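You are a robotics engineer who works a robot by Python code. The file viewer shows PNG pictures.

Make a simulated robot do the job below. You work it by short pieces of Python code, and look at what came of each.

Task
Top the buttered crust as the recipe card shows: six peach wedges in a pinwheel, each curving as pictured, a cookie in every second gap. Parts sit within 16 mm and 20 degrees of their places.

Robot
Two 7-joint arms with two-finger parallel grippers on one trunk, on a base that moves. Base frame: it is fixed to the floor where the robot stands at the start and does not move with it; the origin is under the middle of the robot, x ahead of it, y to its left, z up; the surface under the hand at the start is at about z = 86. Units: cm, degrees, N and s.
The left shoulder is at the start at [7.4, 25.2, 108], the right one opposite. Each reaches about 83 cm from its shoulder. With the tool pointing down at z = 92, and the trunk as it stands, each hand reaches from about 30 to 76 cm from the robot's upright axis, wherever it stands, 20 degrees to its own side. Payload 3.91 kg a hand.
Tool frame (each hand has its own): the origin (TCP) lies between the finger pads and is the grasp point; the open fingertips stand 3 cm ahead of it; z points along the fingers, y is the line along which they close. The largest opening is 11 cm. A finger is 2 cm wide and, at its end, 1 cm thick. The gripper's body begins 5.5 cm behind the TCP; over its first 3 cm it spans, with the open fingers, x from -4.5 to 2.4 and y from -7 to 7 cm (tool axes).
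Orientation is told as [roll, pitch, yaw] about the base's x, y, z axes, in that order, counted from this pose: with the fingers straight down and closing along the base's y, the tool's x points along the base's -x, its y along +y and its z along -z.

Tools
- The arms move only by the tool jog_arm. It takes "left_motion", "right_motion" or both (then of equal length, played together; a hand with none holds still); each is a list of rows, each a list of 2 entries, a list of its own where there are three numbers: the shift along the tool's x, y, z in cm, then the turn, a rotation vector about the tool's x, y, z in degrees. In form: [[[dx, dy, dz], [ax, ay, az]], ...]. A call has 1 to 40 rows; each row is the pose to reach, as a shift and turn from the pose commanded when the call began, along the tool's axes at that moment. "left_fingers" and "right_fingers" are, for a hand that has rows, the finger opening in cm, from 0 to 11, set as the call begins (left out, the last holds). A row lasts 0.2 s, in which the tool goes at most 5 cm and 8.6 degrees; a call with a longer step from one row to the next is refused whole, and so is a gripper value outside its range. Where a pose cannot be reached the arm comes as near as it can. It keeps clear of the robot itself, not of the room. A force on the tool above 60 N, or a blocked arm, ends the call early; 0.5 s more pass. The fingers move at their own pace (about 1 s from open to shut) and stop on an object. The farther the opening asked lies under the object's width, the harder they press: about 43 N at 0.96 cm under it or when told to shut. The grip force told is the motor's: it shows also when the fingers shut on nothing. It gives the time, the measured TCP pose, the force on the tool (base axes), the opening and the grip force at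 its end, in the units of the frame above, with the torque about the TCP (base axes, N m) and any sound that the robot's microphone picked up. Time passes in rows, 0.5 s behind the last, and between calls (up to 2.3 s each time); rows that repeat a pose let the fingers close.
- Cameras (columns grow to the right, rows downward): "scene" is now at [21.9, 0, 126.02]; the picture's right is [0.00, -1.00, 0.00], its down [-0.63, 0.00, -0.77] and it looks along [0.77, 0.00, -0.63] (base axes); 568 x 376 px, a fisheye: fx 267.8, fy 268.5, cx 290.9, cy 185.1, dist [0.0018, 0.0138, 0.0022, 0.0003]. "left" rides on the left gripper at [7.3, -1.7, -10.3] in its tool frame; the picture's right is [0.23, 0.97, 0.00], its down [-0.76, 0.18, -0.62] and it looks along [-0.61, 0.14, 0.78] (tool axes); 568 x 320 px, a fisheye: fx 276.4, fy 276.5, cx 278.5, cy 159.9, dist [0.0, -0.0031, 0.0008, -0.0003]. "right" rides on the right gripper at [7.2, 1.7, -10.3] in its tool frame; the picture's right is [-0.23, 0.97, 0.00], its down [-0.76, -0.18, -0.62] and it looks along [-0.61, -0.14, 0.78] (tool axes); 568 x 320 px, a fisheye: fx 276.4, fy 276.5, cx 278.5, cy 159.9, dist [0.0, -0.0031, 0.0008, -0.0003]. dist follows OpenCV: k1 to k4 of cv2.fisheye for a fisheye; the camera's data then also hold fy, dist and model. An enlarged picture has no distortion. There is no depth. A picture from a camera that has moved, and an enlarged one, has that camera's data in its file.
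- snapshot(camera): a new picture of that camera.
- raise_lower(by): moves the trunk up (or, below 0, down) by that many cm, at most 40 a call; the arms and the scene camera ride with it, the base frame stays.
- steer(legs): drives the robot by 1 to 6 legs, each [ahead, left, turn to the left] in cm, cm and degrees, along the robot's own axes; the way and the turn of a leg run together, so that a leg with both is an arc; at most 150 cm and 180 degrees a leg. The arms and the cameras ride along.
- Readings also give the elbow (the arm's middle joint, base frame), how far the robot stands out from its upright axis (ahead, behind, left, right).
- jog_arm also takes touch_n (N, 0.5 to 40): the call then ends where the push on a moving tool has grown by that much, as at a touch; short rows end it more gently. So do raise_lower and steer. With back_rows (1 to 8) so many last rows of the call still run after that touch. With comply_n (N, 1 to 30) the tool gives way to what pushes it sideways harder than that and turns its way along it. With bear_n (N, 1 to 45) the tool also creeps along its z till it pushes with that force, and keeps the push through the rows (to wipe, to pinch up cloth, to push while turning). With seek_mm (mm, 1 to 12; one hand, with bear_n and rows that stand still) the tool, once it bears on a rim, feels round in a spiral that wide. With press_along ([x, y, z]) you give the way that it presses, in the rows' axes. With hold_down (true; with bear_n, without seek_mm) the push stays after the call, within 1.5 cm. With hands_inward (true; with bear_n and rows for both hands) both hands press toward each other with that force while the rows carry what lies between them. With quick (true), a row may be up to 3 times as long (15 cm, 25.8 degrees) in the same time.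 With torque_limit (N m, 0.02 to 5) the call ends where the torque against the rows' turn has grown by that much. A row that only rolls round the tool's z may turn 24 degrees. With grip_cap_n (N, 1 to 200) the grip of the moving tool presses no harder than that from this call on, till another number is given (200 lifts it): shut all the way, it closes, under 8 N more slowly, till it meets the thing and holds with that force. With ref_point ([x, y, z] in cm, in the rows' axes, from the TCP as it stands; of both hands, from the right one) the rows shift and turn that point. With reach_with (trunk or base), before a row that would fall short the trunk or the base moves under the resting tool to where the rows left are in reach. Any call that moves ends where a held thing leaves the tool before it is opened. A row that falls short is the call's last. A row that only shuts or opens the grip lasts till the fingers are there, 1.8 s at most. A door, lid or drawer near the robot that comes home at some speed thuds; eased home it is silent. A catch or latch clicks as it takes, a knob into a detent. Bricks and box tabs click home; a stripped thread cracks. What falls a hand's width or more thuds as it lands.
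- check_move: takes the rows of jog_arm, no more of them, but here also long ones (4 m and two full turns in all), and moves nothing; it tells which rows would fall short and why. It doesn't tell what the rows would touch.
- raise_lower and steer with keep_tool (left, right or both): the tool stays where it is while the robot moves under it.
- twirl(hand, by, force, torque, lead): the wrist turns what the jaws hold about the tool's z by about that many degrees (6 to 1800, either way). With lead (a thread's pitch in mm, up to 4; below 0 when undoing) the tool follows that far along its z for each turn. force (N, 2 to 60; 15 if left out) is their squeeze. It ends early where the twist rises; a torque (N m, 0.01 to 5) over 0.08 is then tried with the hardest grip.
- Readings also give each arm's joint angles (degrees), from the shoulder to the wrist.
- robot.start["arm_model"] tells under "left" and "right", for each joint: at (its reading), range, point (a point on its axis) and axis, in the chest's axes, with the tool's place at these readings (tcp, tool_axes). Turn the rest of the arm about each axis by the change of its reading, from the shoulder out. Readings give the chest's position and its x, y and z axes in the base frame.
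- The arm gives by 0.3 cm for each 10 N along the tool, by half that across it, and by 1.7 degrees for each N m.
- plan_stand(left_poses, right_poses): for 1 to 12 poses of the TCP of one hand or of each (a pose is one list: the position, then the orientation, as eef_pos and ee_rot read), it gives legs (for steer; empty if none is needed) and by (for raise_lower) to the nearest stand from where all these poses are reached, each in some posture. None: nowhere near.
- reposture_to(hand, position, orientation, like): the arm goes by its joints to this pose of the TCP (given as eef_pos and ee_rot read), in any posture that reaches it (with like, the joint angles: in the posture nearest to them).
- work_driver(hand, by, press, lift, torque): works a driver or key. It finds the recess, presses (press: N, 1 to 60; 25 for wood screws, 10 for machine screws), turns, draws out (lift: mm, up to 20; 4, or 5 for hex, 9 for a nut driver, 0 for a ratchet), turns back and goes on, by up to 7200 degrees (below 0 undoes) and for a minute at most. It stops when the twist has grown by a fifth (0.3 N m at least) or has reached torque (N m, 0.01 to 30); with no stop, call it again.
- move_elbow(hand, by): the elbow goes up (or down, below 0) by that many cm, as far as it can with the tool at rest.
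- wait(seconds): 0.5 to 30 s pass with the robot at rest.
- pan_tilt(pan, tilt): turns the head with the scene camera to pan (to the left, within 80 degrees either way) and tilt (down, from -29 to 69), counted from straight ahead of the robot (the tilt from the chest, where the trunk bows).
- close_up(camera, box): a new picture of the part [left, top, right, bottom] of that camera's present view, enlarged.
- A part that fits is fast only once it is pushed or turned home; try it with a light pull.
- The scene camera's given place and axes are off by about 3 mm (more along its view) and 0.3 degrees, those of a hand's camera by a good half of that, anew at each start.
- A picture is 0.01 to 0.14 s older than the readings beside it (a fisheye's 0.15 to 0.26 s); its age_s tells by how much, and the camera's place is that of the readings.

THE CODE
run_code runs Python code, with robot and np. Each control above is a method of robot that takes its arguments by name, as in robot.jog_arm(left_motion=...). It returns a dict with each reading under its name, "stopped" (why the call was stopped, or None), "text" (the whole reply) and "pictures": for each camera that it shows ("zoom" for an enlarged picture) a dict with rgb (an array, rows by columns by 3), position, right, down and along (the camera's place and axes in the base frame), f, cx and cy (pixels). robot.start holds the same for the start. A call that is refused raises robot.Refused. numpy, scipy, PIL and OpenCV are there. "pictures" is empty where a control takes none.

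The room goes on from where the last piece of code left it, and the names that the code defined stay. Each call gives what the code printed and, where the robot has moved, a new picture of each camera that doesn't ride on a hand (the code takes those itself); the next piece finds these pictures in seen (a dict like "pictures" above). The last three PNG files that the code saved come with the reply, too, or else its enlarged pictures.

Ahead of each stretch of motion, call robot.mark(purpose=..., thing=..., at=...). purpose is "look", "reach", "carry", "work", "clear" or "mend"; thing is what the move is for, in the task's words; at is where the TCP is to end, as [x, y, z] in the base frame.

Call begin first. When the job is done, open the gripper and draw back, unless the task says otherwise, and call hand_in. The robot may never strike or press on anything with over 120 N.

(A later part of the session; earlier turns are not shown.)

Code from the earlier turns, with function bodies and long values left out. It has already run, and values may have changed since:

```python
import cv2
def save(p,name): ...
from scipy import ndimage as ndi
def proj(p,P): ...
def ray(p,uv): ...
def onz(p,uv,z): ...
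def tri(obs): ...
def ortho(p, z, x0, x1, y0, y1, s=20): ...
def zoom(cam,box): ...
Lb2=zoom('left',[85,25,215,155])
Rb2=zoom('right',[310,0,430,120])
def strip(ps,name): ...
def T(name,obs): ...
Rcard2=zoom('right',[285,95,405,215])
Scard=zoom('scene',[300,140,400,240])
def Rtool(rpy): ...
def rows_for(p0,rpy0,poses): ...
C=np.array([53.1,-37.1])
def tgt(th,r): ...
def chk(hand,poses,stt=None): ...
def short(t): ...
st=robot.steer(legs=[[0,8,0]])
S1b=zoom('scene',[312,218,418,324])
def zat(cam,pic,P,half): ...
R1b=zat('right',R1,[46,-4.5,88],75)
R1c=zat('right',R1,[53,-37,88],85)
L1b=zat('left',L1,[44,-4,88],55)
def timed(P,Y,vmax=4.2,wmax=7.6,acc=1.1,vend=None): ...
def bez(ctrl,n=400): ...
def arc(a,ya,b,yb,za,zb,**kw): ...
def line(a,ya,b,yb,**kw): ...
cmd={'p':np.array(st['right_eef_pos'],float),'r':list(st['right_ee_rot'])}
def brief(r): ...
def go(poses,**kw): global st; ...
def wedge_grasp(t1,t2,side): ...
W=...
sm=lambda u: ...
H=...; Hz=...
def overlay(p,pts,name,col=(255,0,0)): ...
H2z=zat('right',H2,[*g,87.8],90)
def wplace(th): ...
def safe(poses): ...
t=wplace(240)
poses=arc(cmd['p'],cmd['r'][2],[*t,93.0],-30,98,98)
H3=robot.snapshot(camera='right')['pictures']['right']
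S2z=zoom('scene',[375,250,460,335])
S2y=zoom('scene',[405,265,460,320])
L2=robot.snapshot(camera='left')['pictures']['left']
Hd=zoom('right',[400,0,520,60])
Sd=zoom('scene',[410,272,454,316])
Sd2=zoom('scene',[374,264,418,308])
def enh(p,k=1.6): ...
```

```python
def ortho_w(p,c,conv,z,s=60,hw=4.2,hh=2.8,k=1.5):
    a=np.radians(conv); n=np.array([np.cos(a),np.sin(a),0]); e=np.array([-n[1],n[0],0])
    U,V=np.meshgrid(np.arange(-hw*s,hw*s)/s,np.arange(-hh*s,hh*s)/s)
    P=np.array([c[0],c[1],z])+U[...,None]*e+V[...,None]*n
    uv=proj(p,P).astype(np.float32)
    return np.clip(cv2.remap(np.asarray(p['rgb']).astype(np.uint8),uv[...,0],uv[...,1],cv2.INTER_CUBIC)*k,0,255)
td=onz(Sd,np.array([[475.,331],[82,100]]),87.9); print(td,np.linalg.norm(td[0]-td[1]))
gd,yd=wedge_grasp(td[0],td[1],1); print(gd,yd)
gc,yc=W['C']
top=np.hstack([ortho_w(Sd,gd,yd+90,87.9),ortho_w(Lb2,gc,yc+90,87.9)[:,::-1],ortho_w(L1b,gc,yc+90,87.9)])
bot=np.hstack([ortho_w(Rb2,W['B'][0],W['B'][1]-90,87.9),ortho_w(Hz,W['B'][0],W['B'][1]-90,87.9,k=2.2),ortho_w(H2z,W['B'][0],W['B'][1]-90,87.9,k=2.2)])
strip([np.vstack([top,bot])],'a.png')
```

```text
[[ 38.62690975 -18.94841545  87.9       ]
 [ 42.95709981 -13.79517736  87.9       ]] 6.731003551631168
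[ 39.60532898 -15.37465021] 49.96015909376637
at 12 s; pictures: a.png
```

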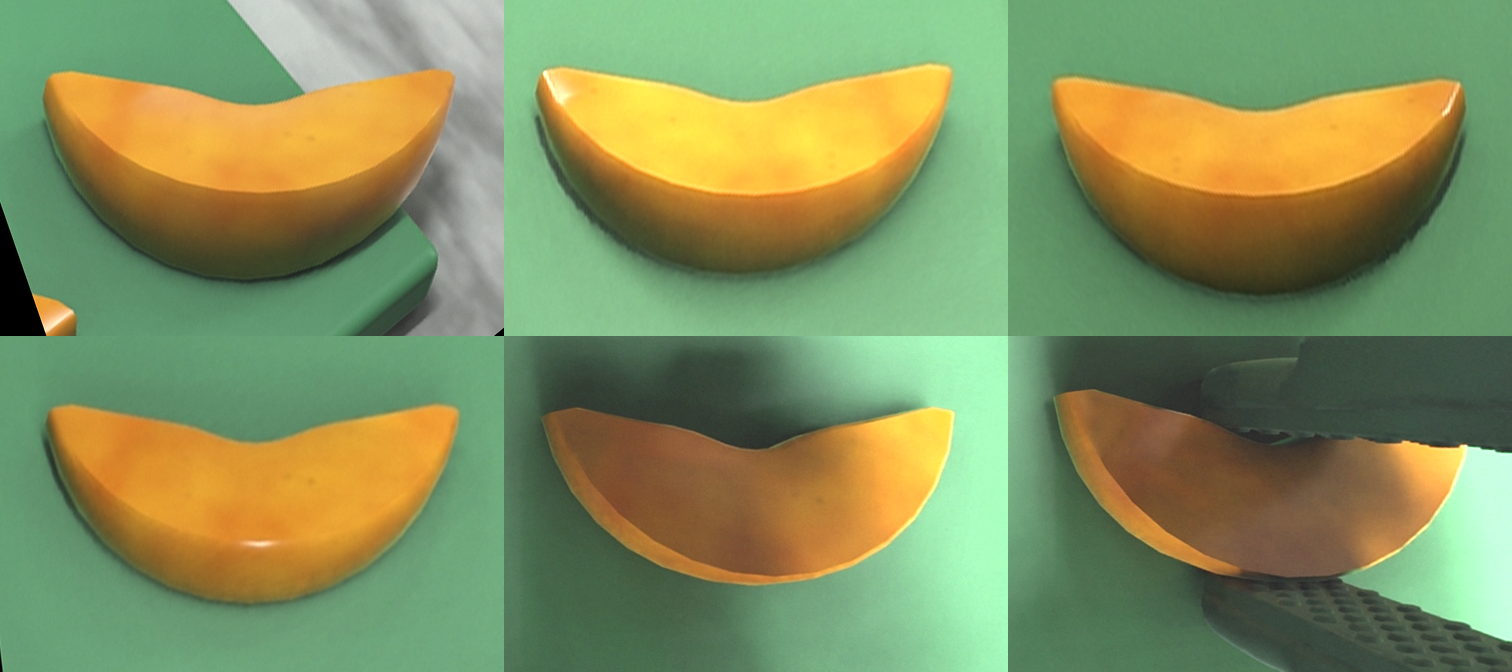

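```python
T('board FR',[(Scard,(423,461)),(Rcard2,(636-568,203)),(Lb2,(668-568,477)),(Hd,(99,567)),(R1b,(46,550)),(L1b,(1301-1136,511))])
cmd['r']=list(st['right_ee_rot'])
g=gd+[-0.1,-0.05]; ya=yd-180
a=cmd['p']; b=np.array([*g,94.0]); P=bez([a,[b[0],b[1],97],b])
poses=timed(P,cmd['r'][2]+(ya-cmd['r'][2])*np.linalg.norm(P[:,:2]-a[:2],axis=1)/np.linalg.norm(b[:2]-a[:2]))
robot.mark(purpose='mend',thing='fallen peach wedge',at=[*map(float,g),90.0])
go(safe(poses),right_fingers=5.0)
def look(c,conv,z=87.9,name='a.png',half=95):
    global H,Hz
    H=robot.snapshot(camera='right')['pictures']['right']; Hz=zat('right',H,[c[0],c[1],z],half)
    o=np.ascontiguousarray(ortho_w(Hz,c,conv,z,s=60,hw=4.7333333,hh=4.7333333,k=1.7).astype(np.uint8))[:568,:568].copy()
    cv2.drawMarker(o,(284,284),(0,0,255),cv2.MARKER_CROSS,20,1)
    strip([enh(Hz),o],name); return Hz
look(g,yd+90)
```

```text
board FR [ 57.34 -17.46  87.16] [array([ 0.7, -0.4]), array([ 0.9, -2.1]), array([6.5, 0.3]), array([3.9, 0.4]), array([-4.9,  1.5]), array([-2.1, -0.8])]
t 15.9 stopped None pos [39.59, -15.18, 94.11] rot [0.1, 0.2, -129.8] F [0.0, -0.4, 0.4] w 5.03 gf 0.1 q [134.8, 57.2, -95.7, 130.2, -80.7, 89.5, 22.5] []
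at 16 s; pictures: scene, a.png
```

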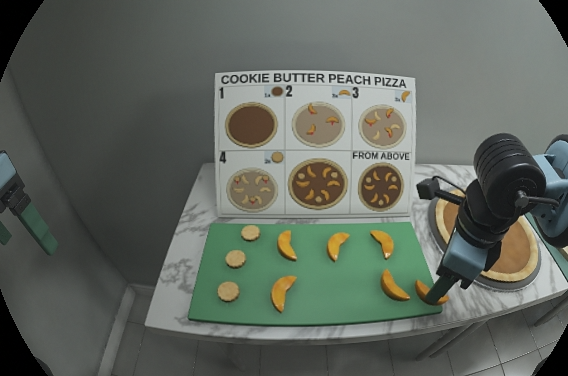

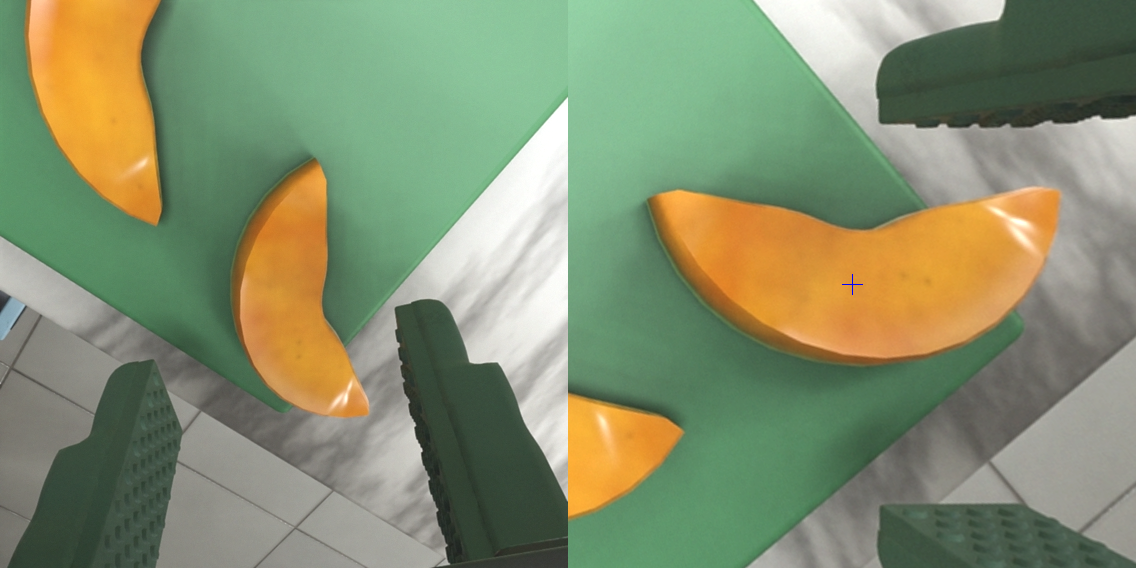

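```python
ya=ya+1.2
poses=line(cmd['p'],cmd['r'][2],[*g,90.4],ya,vmax=1.2,acc=0.8)+[([*g,z],[0,0,ya]) for z in np.arange(90.3,89.45,-0.1)]
go(poses,touch_n=3); print(st['text'])
look(g,ya-90)
```

```text
t 19.1 stopped stopped in row 11 (right hand): the force on the tool changed by as much as was asked; the commanded pose now lies on the row's line, as far along as the tool got pos [39.33, -15.31, 90.15] rot [0.1, 0.2, -128.9] F [-0.3, -1.1, -0.8] w 5.03 gf 0.2 q [130.0, 57.5, -97.9, 131.2, -86.8, 86.4, 22.1] []
t: 19.1
left_eef_pos: [35.01, 44.01, 107.79]
left_ee_rot: [0.0, -0.1, 0.0]
left_force: [0.5, 0.7, 0.2]
left_wrist_torque: [0.0, 0.01, 0.0]
left_grip_width: 11.02
left_gripper_force: 0.0
left_joint angles: [142.1, 76.4, -75.3, 124.5, 115.9, -115.1, 54.7]
left_elbow: [17.18, 64.3, 112.75]
right_eef_pos: [39.33, -15.31, 90.15]
right_ee_rot: [0.1, 0.2, -128.9]
right_force: [-0.3, -1.1, -0.8]
right_wrist_torque: [0.01, 0.01, 0.05]
right_grip_width: 5.03
right_gripper_force: 0.2
right_joint angles: [130.0, 57.5, -97.9, 131.2, -86.8, 86.4, 22.1]
right_elbow: [27.57, -43.88, 111.09]
right joints allow a turn about the tool's z of: [150.0, -190.0]
trunk travel left (down, up): [-34.5, 16.9]
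robot x, y, heading: [-0.09, 7.48, -0.2]
stands out: [47.8, 30.7, 63.9, 58.3]
chest position: [5.6, 7.71, 109.1]
chest axes: [[0.8567, 0.0, -0.5158], [0.0, 1.0, 0.0], [0.5158, 0.0, 0.8567]]
head pan, tilt: [0.0, 39.3]
stopped in row 11 (right hand): the force on the tool changed by as much as was asked; the commanded pose now lies on the row's line, as far along as the tool got
at 19 s; pictures: scene, a.png
```

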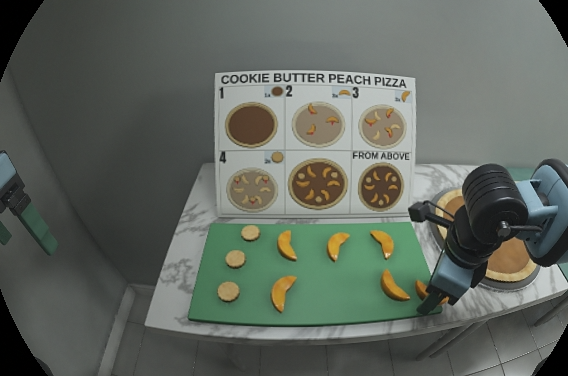

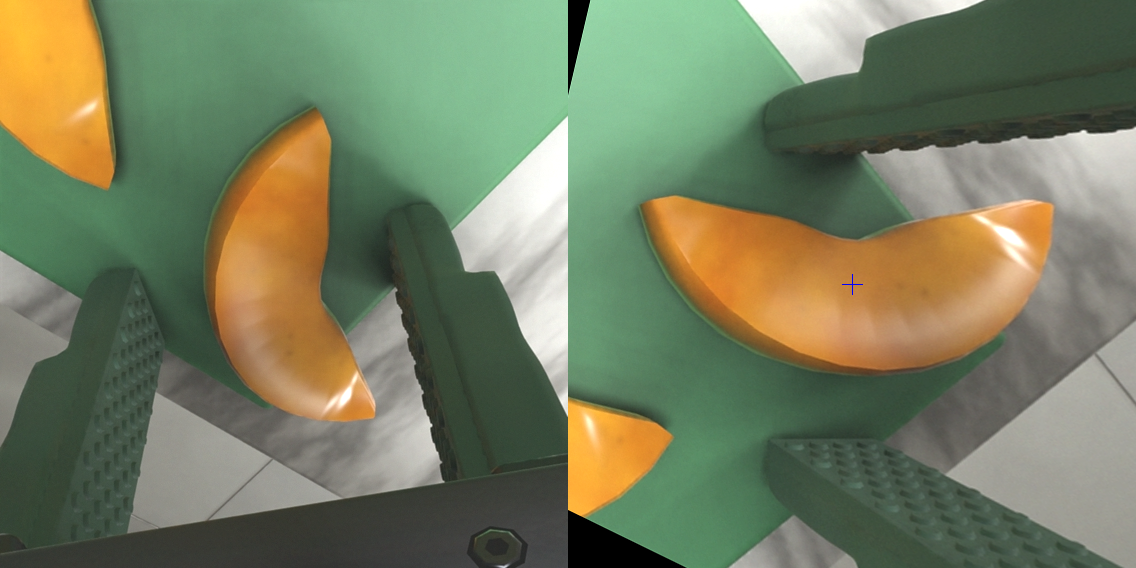

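```python
cmd['p']=np.array([*g,90.13]); cmd['r']=[0,0,ya]
go([(cmd['p'],cmd['r'])],right_fingers=0,grip_cap_n=3)
G1=look(g,ya-90,name='a.png'); print([l for l in st['text'].splitlines() if 'mean' in l])
```

```text
t 21.8 stopped None pos [39.49, -15.28, 90.23] rot [0.0, 0.2, -128.8] F [0.4, 0.2, 0.0] w 2.5 gf 4.5 q [129.9, 57.6, -97.8, 131.1, -86.7, 86.5, 21.9] []
['left_mean force: [0.02, 0.11, -0.05]', 'right_mean force: [0.17, 0.07, 0.11]']
at 22 s; pictures: scene, a.png
```

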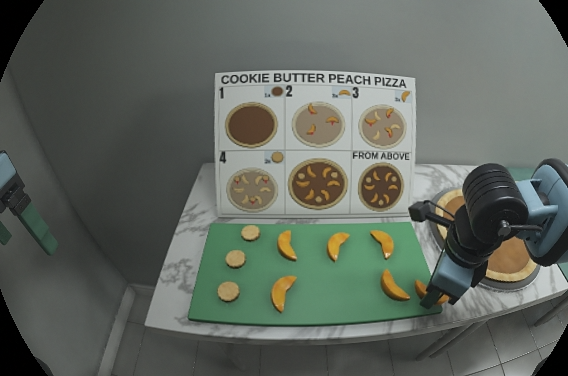

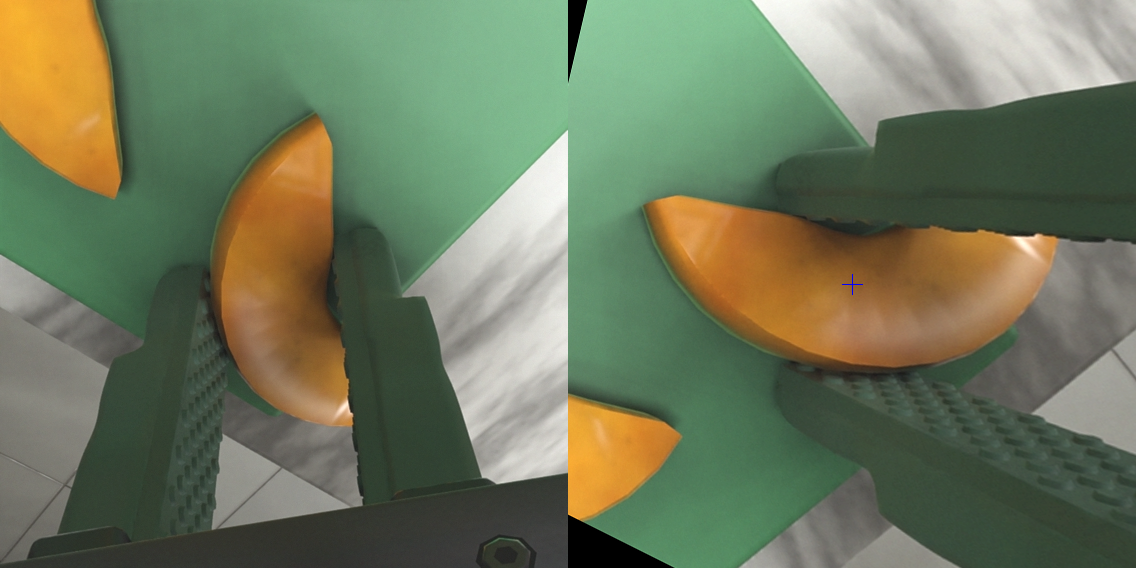

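```python
BOX=[180,20,370,210]
Ga=zoom('right',BOX)
robot.mark(purpose='carry',thing='first peach wedge',at=[*map(float,wplace(120)),90.7])
a=cmd['p']; b=np.array([42.5,-15.6,92.3]); P=bez([a,[a[0],a[1],91.8],b])
go(timed(P,np.full(len(P),ya),vmax=1.5,acc=0.6))
Gb=zoom('right',BOX); strip([enh(Ga),enh(Gb)],'a.png')
```

```text
t 23.5 stopped None pos [42.58, -15.54, 92.23] rot [0.0, 0.2, -128.8] F [0.2, 0.3, -0.5] w 2.5 gf 5.4 q [131.0, 55.3, -95.7, 124.2, -84.0, 88.7, 17.4] []
at 23 s; pictures: scene, a.png
```

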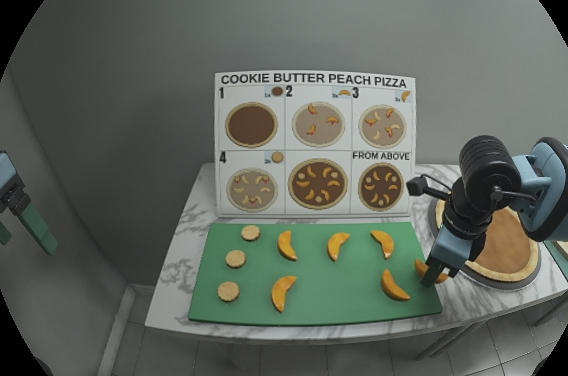

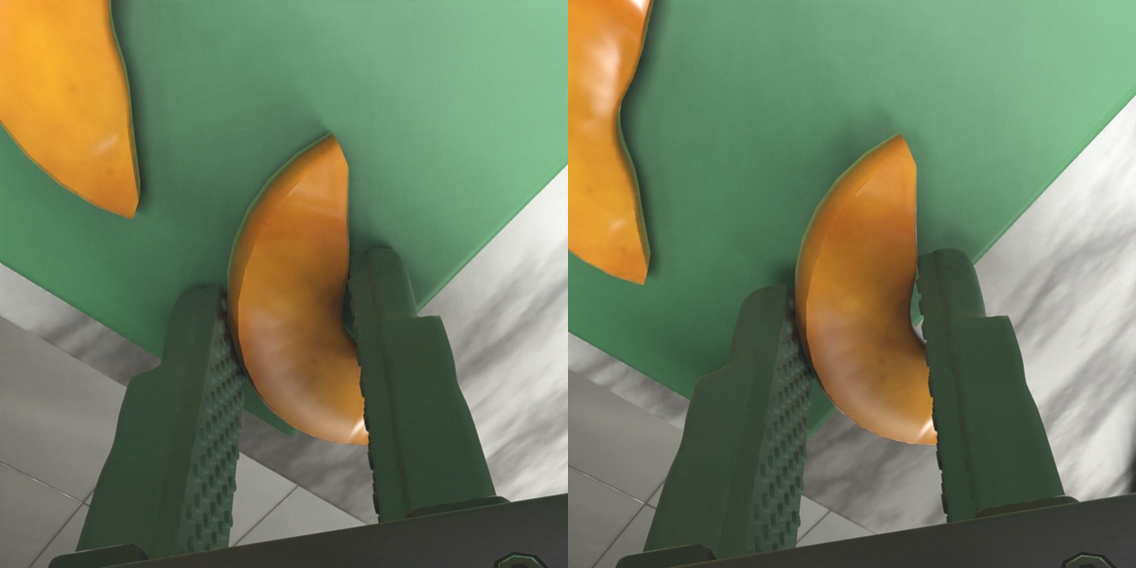

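```python
t=wplace(120); a=cmd['p']; b=np.array([*t,92.2])
P=bez([a,a+(b-a)*0.1+[0,0,1.7],[b[0],b[1],94.2],b]); f=np.linalg.norm(P[:,:2]-a[:2],axis=1)/np.linalg.norm(b[:2]-a[:2])
go(safe(timed(P,ya+(-150-ya)*f,vmax=2.6,wmax=5,acc=0.5)))
Gc=zoom('right',BOX); H4=robot.snapshot(camera='right')['pictures']['right']
strip([enh(Gc,1.2)],'a.png')
def crust_o(p,z,s=16,k=1.2):
    o=np.ascontiguousarray(np.clip(ortho(p,z,35,70,-54,-19,s)*k,0,255).astype(np.uint8))
    px=lambda q:(int(round((-19-q[1])*s)),int(round((70-q[0])*s)))
    cv2.circle(o,px(C),int(round(12*s)),(0,255,255),1); cv2.drawMarker(o,px(C),(0,255,255),cv2.MARKER_CROSS,10,1)
    return o
strip([crust_o(H4,87.2),crust_o(H4,87.6),crust_o(H3,87.6)],'b.png')
```

```text
t 26.9 stopped None pos [59.19, -33.16, 92.07] rot [0.0, 0.0, -150.0] F [-0.4, 0.4, 0.5] w 2.53 gf 5.2 q [129.0, 53.0, -97.4, 75.8, -85.1, 90.1, -7.5] []
at 27 s; pictures: scene, a.png, b.png
```

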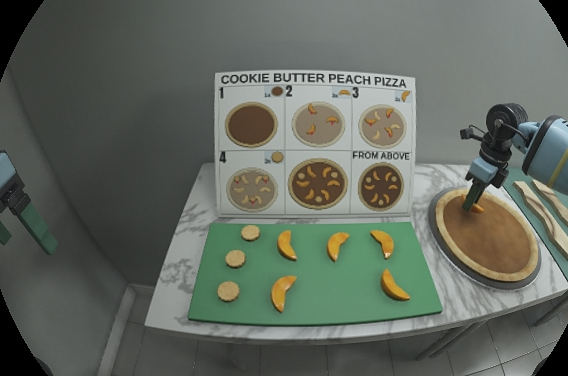

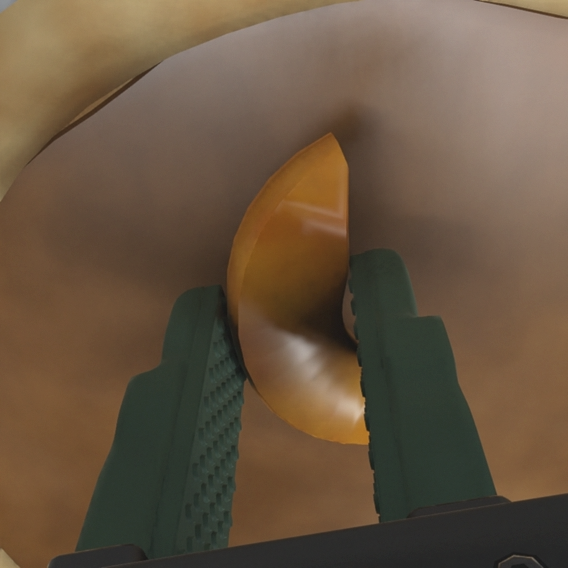

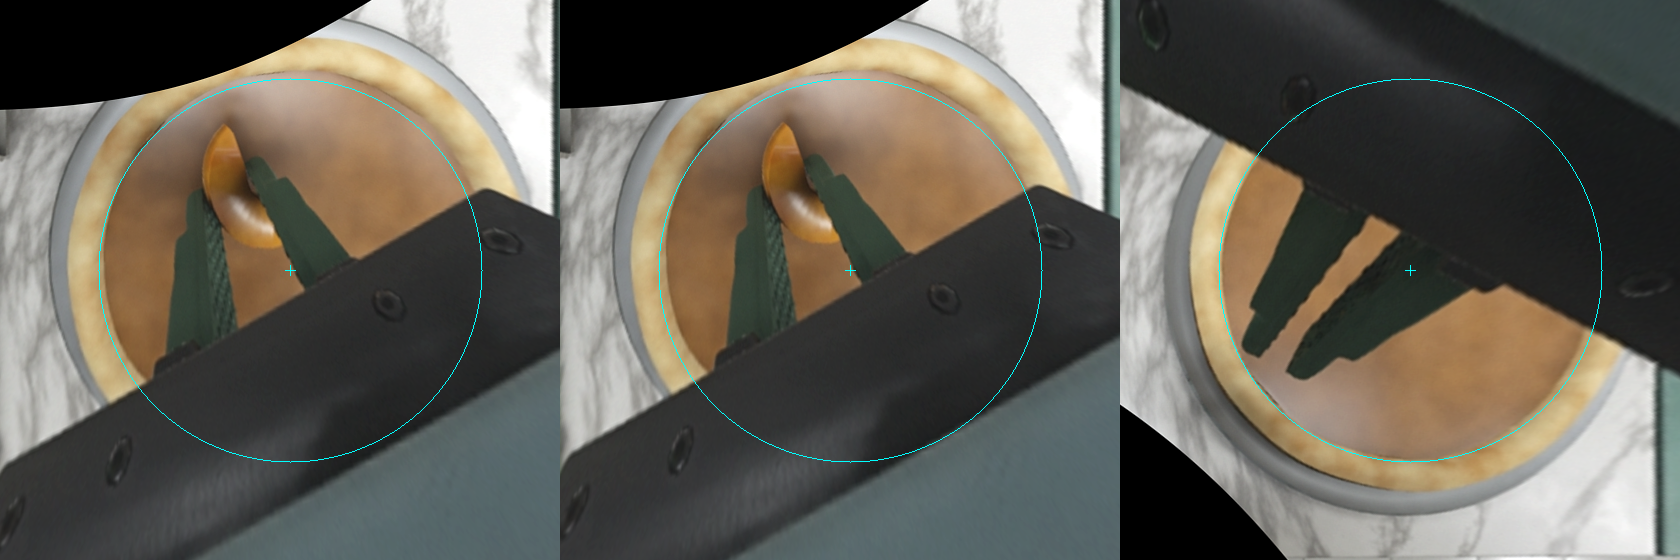

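```python
C=np.array([53.35,-37.3]); t=wplace(120); yw=-150
poses=line(cmd['p'],yw,[*t,91.2],yw,vmax=0.6,acc=0.5)+[([*t,z],[0,0,yw]) for z in np.arange(91.08,89.9,-0.12)]
print([round(p[2],2) for p,_ in poses])
go(poses,touch_n=2.5)
Gd=zoom('right',BOX); strip([enh(Gc,1.2),enh(Gd,1.2)],'a.png')
```

```text
[np.float64(91.96), np.float64(91.44), np.float64(91.2), np.float64(91.08), np.float64(90.96), np.float64(90.84), np.float64(90.72), np.float64(90.6), np.float64(90.48), np.float64(90.36), np.float64(90.24), np.float64(90.12), np.float64(90.0)]
t 30.2 stopped stopped in row 13 (right hand): the force on the tool changed by as much as was asked; the commanded pose now lies on the row's line, as far along as the tool got pos [59.41, -33.34, 90.12] rot [0.0, 0.0, -150.0] F [0.0, -0.3, 0.1] w 2.53 gf 5.8 q [126.9, 52.8, -97.6, 75.1, -85.9, 88.0, -8.0] []
at 30 s; pictures: scene, a.png
```

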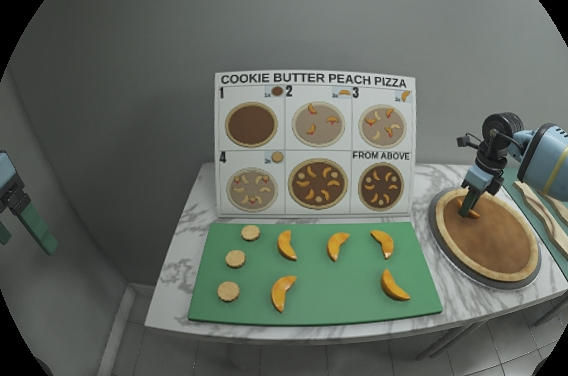

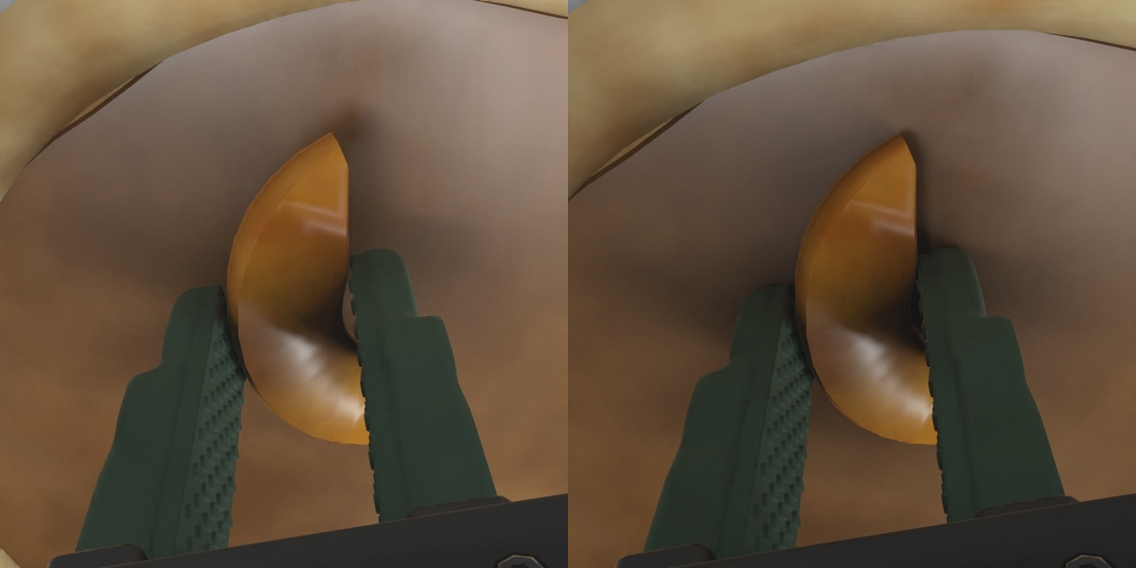

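```python
def leave_to(g,ya,thing,prev,opening=5.0,zh=93.8,ztop=97):
    robot.mark(purpose='clear',thing=prev,at=[float(v) for v in cmd['p']])
    go([(cmd['p'],cmd['r'])],right_fingers=opening)
    poses=safe(arc(cmd['p'],cmd['r'][2],[*g,zh],ya,ztop,ztop-1))
    robot.mark(purpose='reach',thing=thing,at=[*map(float,g),90.2])
    go(poses)
g=W['C'][0]+[0.05,-0.1]; ya=W['C'][1]-180
leave_to(g,ya,'second peach wedge','first peach wedge')
look(g,ya-90)
Sx=zoom('scene',[425,178,545,298]); strip([crust_o(Sx,87.9)],'b.png')
```

```text
t 30.7 stopped None pos [59.41, -33.33, 90.12] rot [0.0, 0.0, -150.0] F [-0.4, -0.1, -0.9] w 5.04 gf 0.1 q [126.9, 52.8, -97.6, 75.2, -85.9, 88.0, -8.0] []
t 33.5 stopped None pos [42.06, -8.83, 93.82] rot [0.0, -0.1, -154.8] F [-0.1, -0.7, 0.7] w 5.04 gf 0.0 q [132.1, 43.9, -94.2, 122.7, -81.3, 88.7, 53.0] []
at 34 s; pictures: scene, a.png, b.png
```

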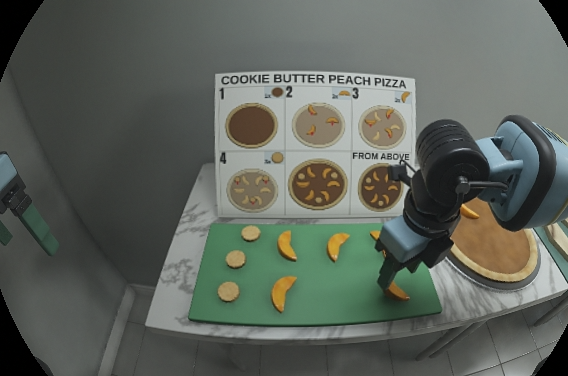

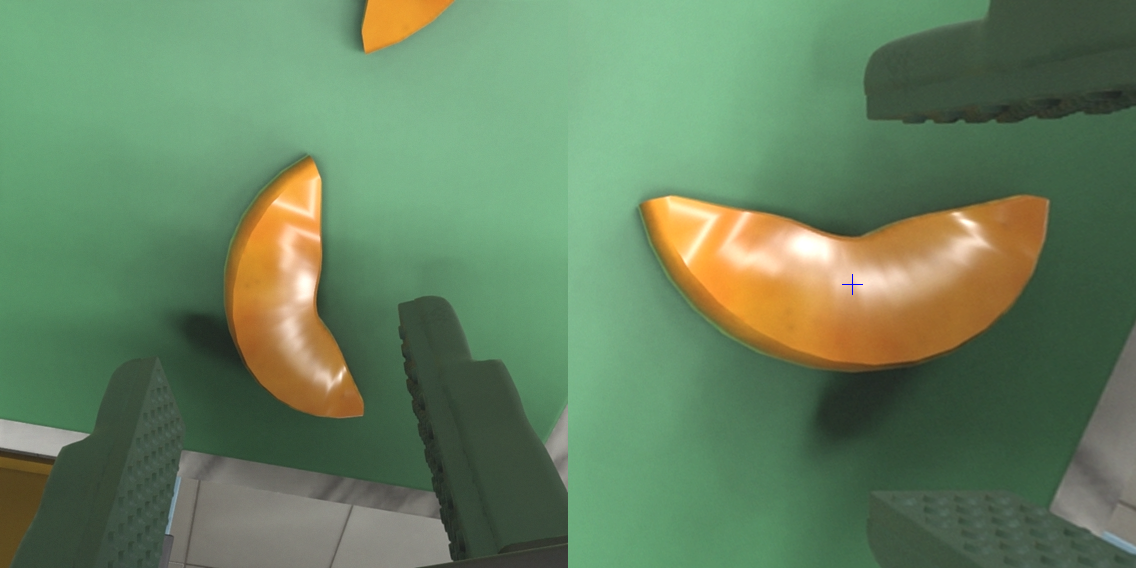

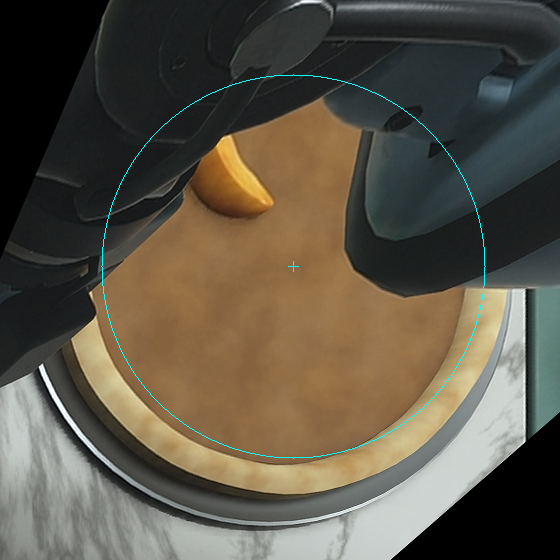

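```python
def measure_wedge(p,c,conv,z=87.9):
    s=60; o=ortho_w(p,c,conv,z,s=s,hw=4.5,hh=3,k=1).astype(float)
    m=(o[...,0]>o[...,1]*1.0)&(o[...,0]>20); m=ndi.binary_opening(ndi.binary_fill_holes(m),iterations=1)
    lab,_=ndi.label(m); m=lab==lab[190,270]
    vv,uu=np.nonzero(m); U=uu/s-4.5; V=vv/s-3
    i=np.argmax(-U-0.5*V); j=np.argmax(U-0.5*V)
    a=np.radians(conv); n=np.array([np.cos(a),np.sin(a)]); e=np.array([-n[1],n[0]])
    t1=np.array(c)+U[i]*e+V[i]*n; t2=np.array(c)+U[j]*e+V[j]*n
    d=(t2-t1); L=np.linalg.norm(d); d/=L; n2=np.array([d[1],-d[0]])
    g=(t1+t2)/2+1.45*n2; da=(np.degrees(np.arctan2(n2[1],n2[0]))-conv+180)%360-180
    print('len %.2f'%L,'shift',(g-c).round(2),'dang %.1f'%da); return g,da,L
ZG=90.17; ZP=90.25
def take(g,ya):
    go(line(cmd['p'],cmd['r'][2],[*g,ZG],ya,vmax=1.5,acc=0.5))
    go([(cmd['p'],cmd['r'])],right_fingers=0,grip_cap_n=3)
    return zoom('right',BOX)
g2,da,L=measure_wedge(Hz,g,ya-90)
assert 6.5<L<7.1 and np.linalg.norm(g2-g)<0.5 and abs(da)<4
Ge=take(g2,ya+da); strip([enh(Ga),enh(Ge)],'a.png')
```

```text
len 6.80 shift [0.06 0.13] dang 0.4
t 35.0 stopped None pos [41.98, -8.63, 90.42] rot [0.0, 0.0, -154.7] F [0.6, 0.4, -0.3] w 5.04 gf 0.0 q [128.3, 43.7, -96.3, 123.2, -86.2, 86.1, 53.7] []
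t 37.5 stopped None pos [42.0, -8.62, 90.42] rot [0.0, 0.0, -154.7] F [0.7, 0.5, -0.8] w 2.5 gf 4.6 q [128.3, 43.7, -96.3, 123.2, -86.2, 86.1, 53.7] []
at 38 s; pictures: scene, a.png
```

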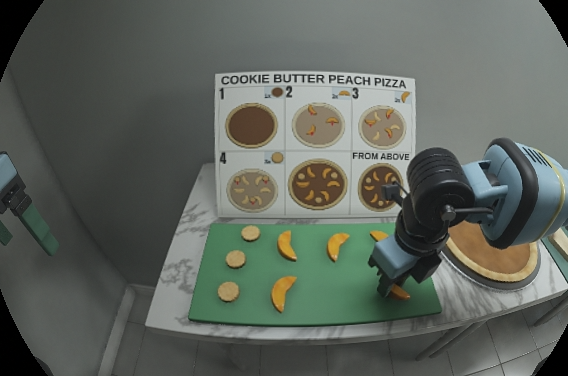

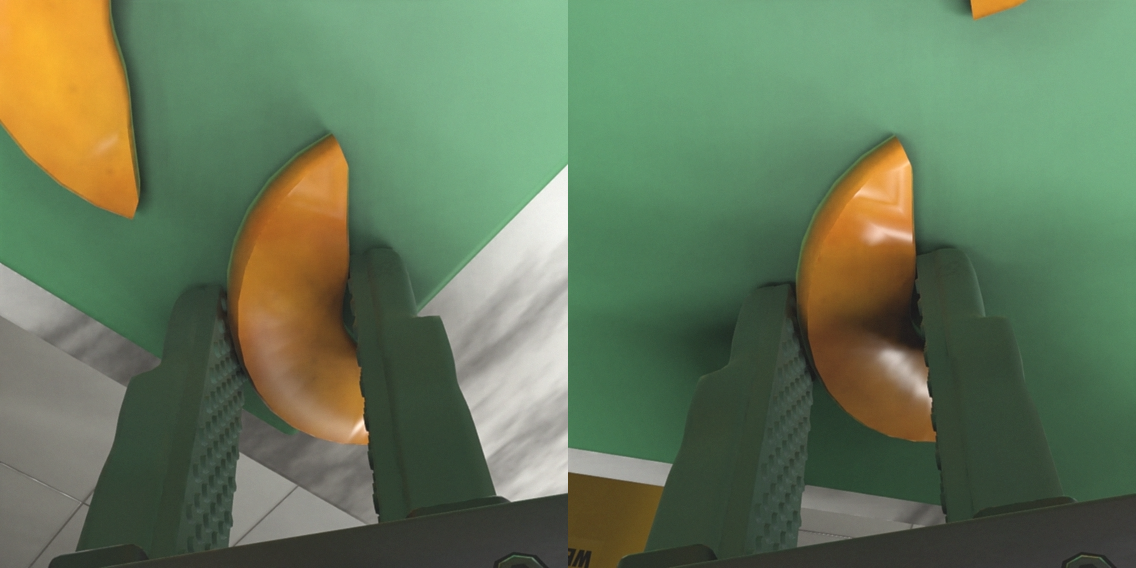

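```python
def carry(t,yw,thing,zp=90.3,ztop=95.0):
    poses=safe(arc(cmd['p'],cmd['r'][2],[*t,zp],yw,ztop,ztop,vmax=2.8,wmax=6.0,acc=0.45))
    print(len(poses),np.round([p for p,_ in poses[:4]+poses[-6:]],1).tolist())
    robot.mark(purpose='carry',thing=thing,at=[*map(float,t),zp])
    go(poses); return zoom('right',BOX)
Gf=carry(wplace(240),-30,'second peach wedge',zp=90.32)
strip([enh(Ge),enh(Gf,1.2)],'a.png')
H4=robot.snapshot(camera='right')['pictures']['right']; Sx=zoom('scene',[425,178,545,298]); strip([crust_o(H4,87.2),crust_o(Sx,87.2)],'b.png')
```

```text
28 [[42.0, -8.7, 90.4], [42.1, -8.8, 91.1], [42.1, -9.2, 92.0], [42.3, -9.9, 92.6], [46.5, -31.9, 93.1], [46.7, -32.7, 92.7], [46.8, -33.4, 92.1], [46.9, -33.8, 91.3], [46.9, -33.9, 90.6], [46.9, -33.9, 90.3]]
t 43.7 stopped None pos [47.0, -34.05, 90.39] rot [0.1, 0.1, -29.9] F [-0.1, 0.1, 0.6] w 2.5 gf 5.3 q [126.9, 73.4, -94.9, 106.9, -88.1, 90.1, -116.7] []
at 44 s; pictures: scene, a.png, b.png
```

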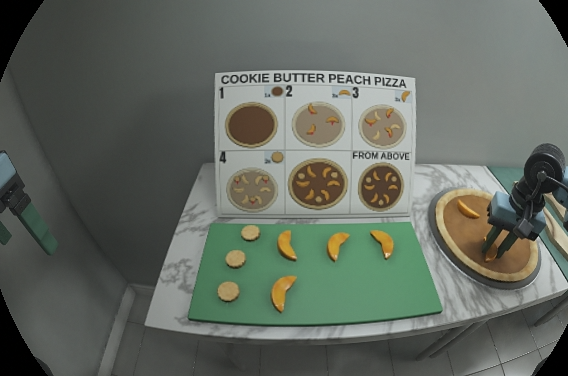

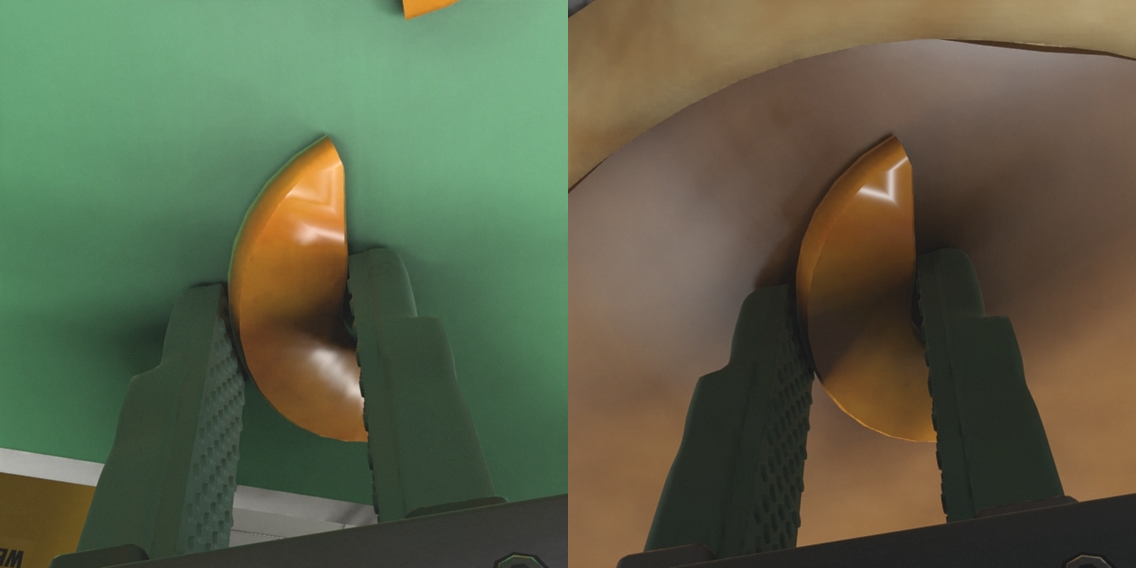

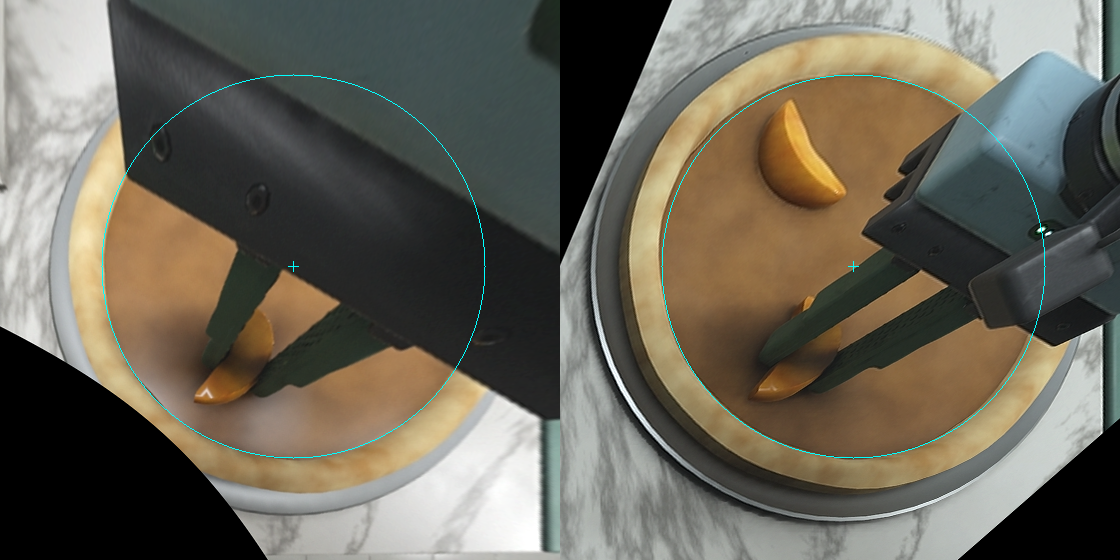

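```python
g=W['E'][0]+[0.1,0]; ya=W['E'][1]
leave_to(g,ya,'third peach wedge','second peach wedge')
look(g,ya+90); g2,da,L=measure_wedge(Hz,g,ya+90)
assert 6.5<L<7.1 and np.linalg.norm(g2-g)<0.6 and abs(da)<4
ZG=90.15
Ge=take(g2,ya+da); strip([enh(Ge)],'b.png')
```

```text
t 44.2 stopped None pos [47.0, -34.04, 90.39] rot [0.1, 0.1, -29.9] F [-0.7, 1.0, 0.1] w 4.99 gf 0.1 q [126.9, 73.4, -94.9, 106.9, -88.1, 90.1, -116.7] []
t 47.3 stopped None pos [51.93, -0.12, 94.06] rot [-0.1, 0.1, -30.5] F [-0.9, 0.3, 0.6] w 4.99 gf 0.0 q [128.9, 23.7, -92.1, 94.0, -82.6, 90.6, -79.3] []
len 6.85 shift [-0.14 -0.09] dang -0.6
t 48.8 stopped None pos [51.64, -0.21, 90.29] rot [-0.1, 0.2, -30.9] F [0.2, 0.0, -0.2] w 4.99 gf 0.0 q [125.5, 24.1, -93.9, 95.3, -86.0, 87.6, -78.1] []
t 50.8 stopped None pos [51.63, -0.21, 90.28] rot [-0.1, 0.2, -30.9] F [0.2, -0.2, 0.3] w 2.55 gf 2.1 q [125.5, 24.1, -93.9, 95.3, -86.0, 87.6, -78.1] []
at 51 s; pictures: scene, a.png, b.png
```

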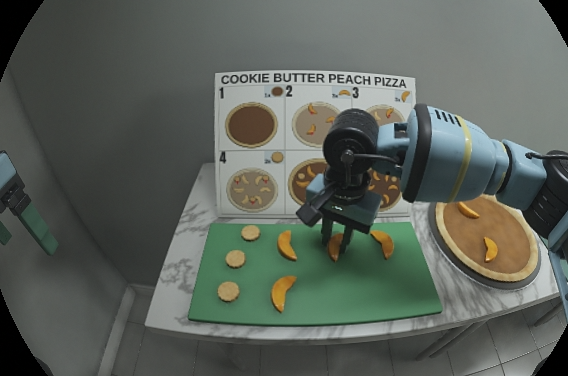

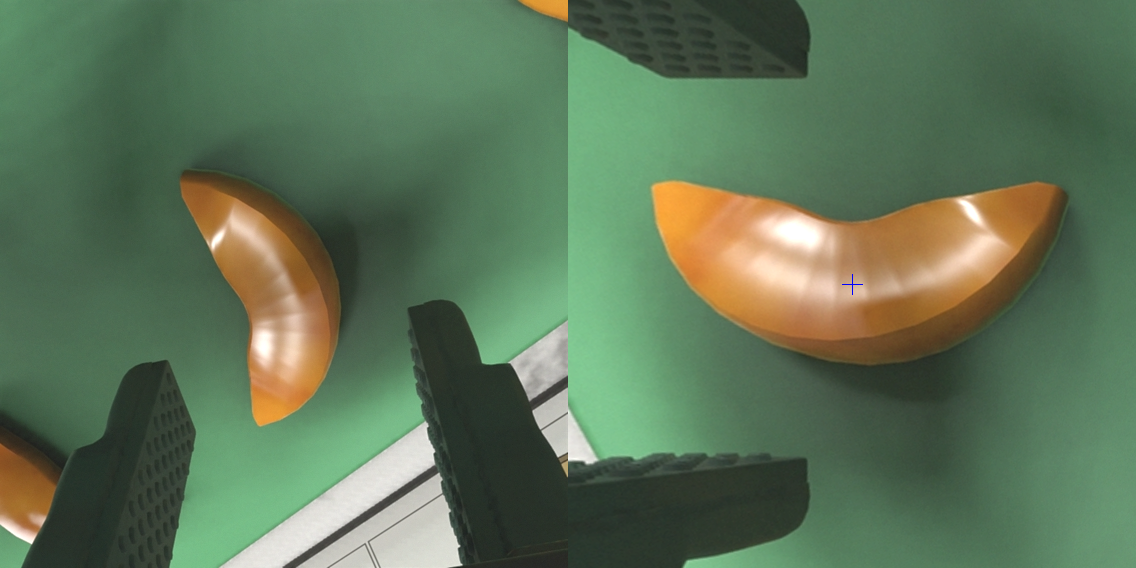

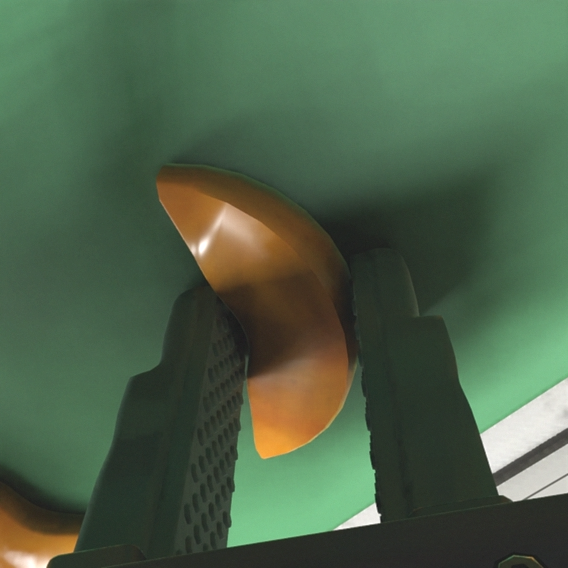

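```python
Gf=carry(wplace(0),-90,'third peach wedge',zp=90.3)
strip([enh(Ge),enh(Gf,1.2)],'a.png')
H4=robot.snapshot(camera='right')['pictures']['right']; Sx=zoom('scene',[425,178,545,298]); strip([crust_o(H4,87.2),crust_o(Sx,87.2)],'b.png')
```

```text
23 [[51.6, -0.3, 90.4], [51.6, -0.4, 91.1], [51.7, -1.2, 92.0], [51.7, -2.6, 92.7], [53.4, -40.2, 93.2], [53.5, -42.2, 92.8], [53.6, -43.7, 92.1], [53.6, -44.4, 91.3], [53.6, -44.6, 90.6], [53.6, -44.6, 90.3]]
t 55.7 stopped None pos [53.65, -44.45, 90.52] rot [0.0, 0.0, -90.1] F [-0.3, 0.6, 0.4] w 2.55 gf 2.5 q [126.1, 67.3, -95.0, 77.2, -88.0, 90.1, -80.1] []
at 56 s; pictures: scene, a.png, b.png
```

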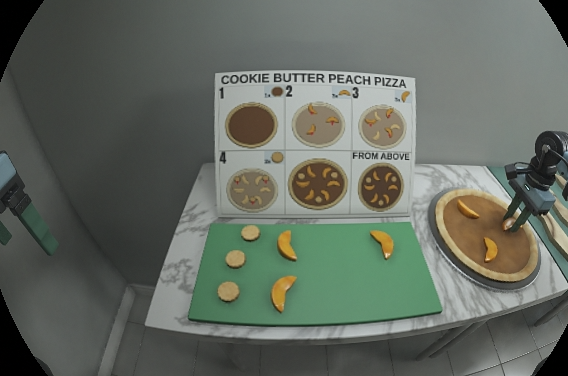

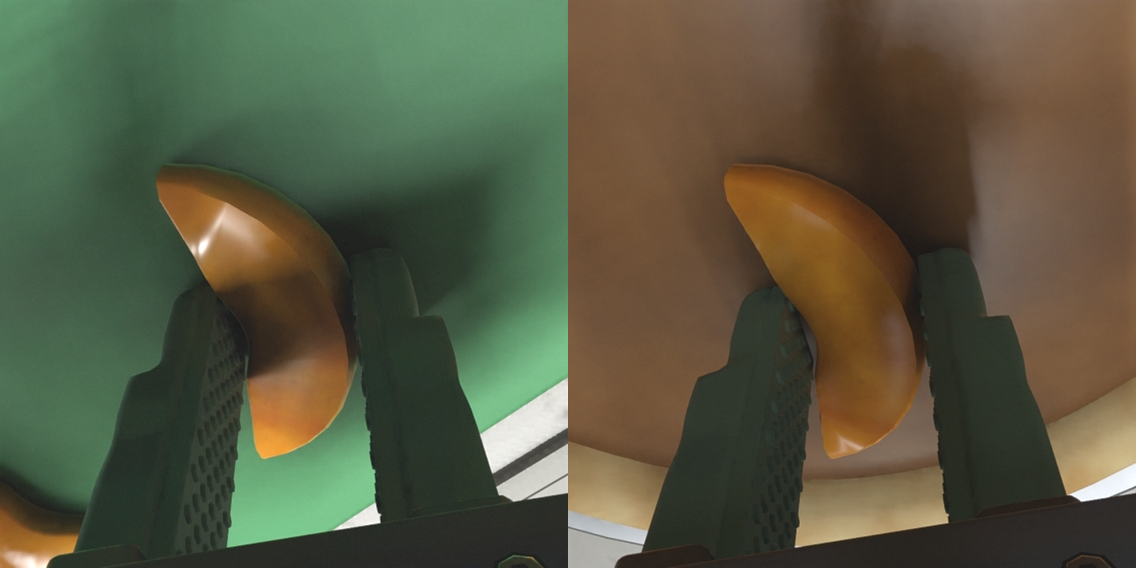

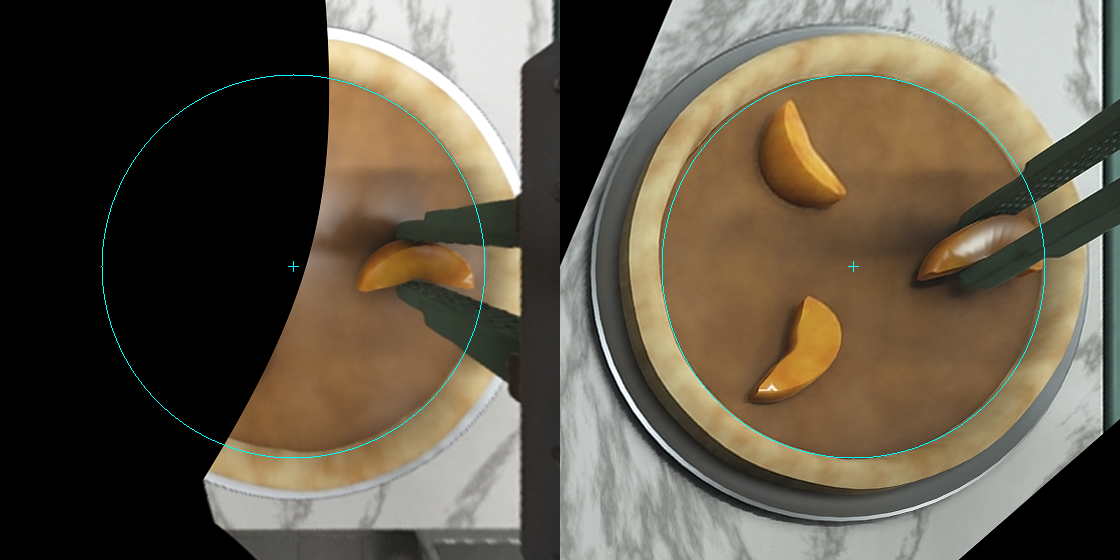

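```python
g=W['F'][0]+[0.1,0]; ya=W['F'][1]-180
leave_to(g,ya,'fourth peach wedge','third peach wedge')
look(g,ya+90); g2,da,L=measure_wedge(Hz,g,ya+90)
assert 6.5<L<7.1 and np.linalg.norm(g2-g)<0.6 and abs(da)<4
Ge=take(g2,ya+da); strip([enh(Ge)],'b.png')
```

```text
t 56.3 stopped None pos [53.65, -44.44, 90.52] rot [0.0, -0.1, -90.1] F [0.5, -0.2, -0.4] w 5.05 gf 0.0 q [126.1, 67.2, -95.0, 77.2, -88.0, 90.1, -80.1] []
t 59.7 stopped None pos [51.76, -9.82, 93.98] rot [-0.2, 0.2, -165.1] F [-0.2, 0.0, -0.2] w 5.05 gf 0.1 q [132.1, 38.5, -95.9, 101.3, -81.4, 89.0, 47.4] []
len 6.93 shift [-0.22  0.15] dang -0.8
t 61.2 stopped None pos [51.63, -9.81, 90.33] rot [-0.2, 0.1, -166.2] F [0.5, 0.8, 0.7] w 5.05 gf 0.0 q [128.5, 38.7, -97.5, 102.5, -84.9, 85.7, 49.4] []
t 63.9 stopped None pos [51.63, -9.84, 90.33] rot [-0.2, 0.1, -166.2] F [0.5, -0.8, 0.2] w 2.52 gf 4.5 q [128.5, 38.7, -97.5, 102.5, -85.0, 85.7, 49.4] []
at 64 s; pictures: scene, a.png, b.png
```

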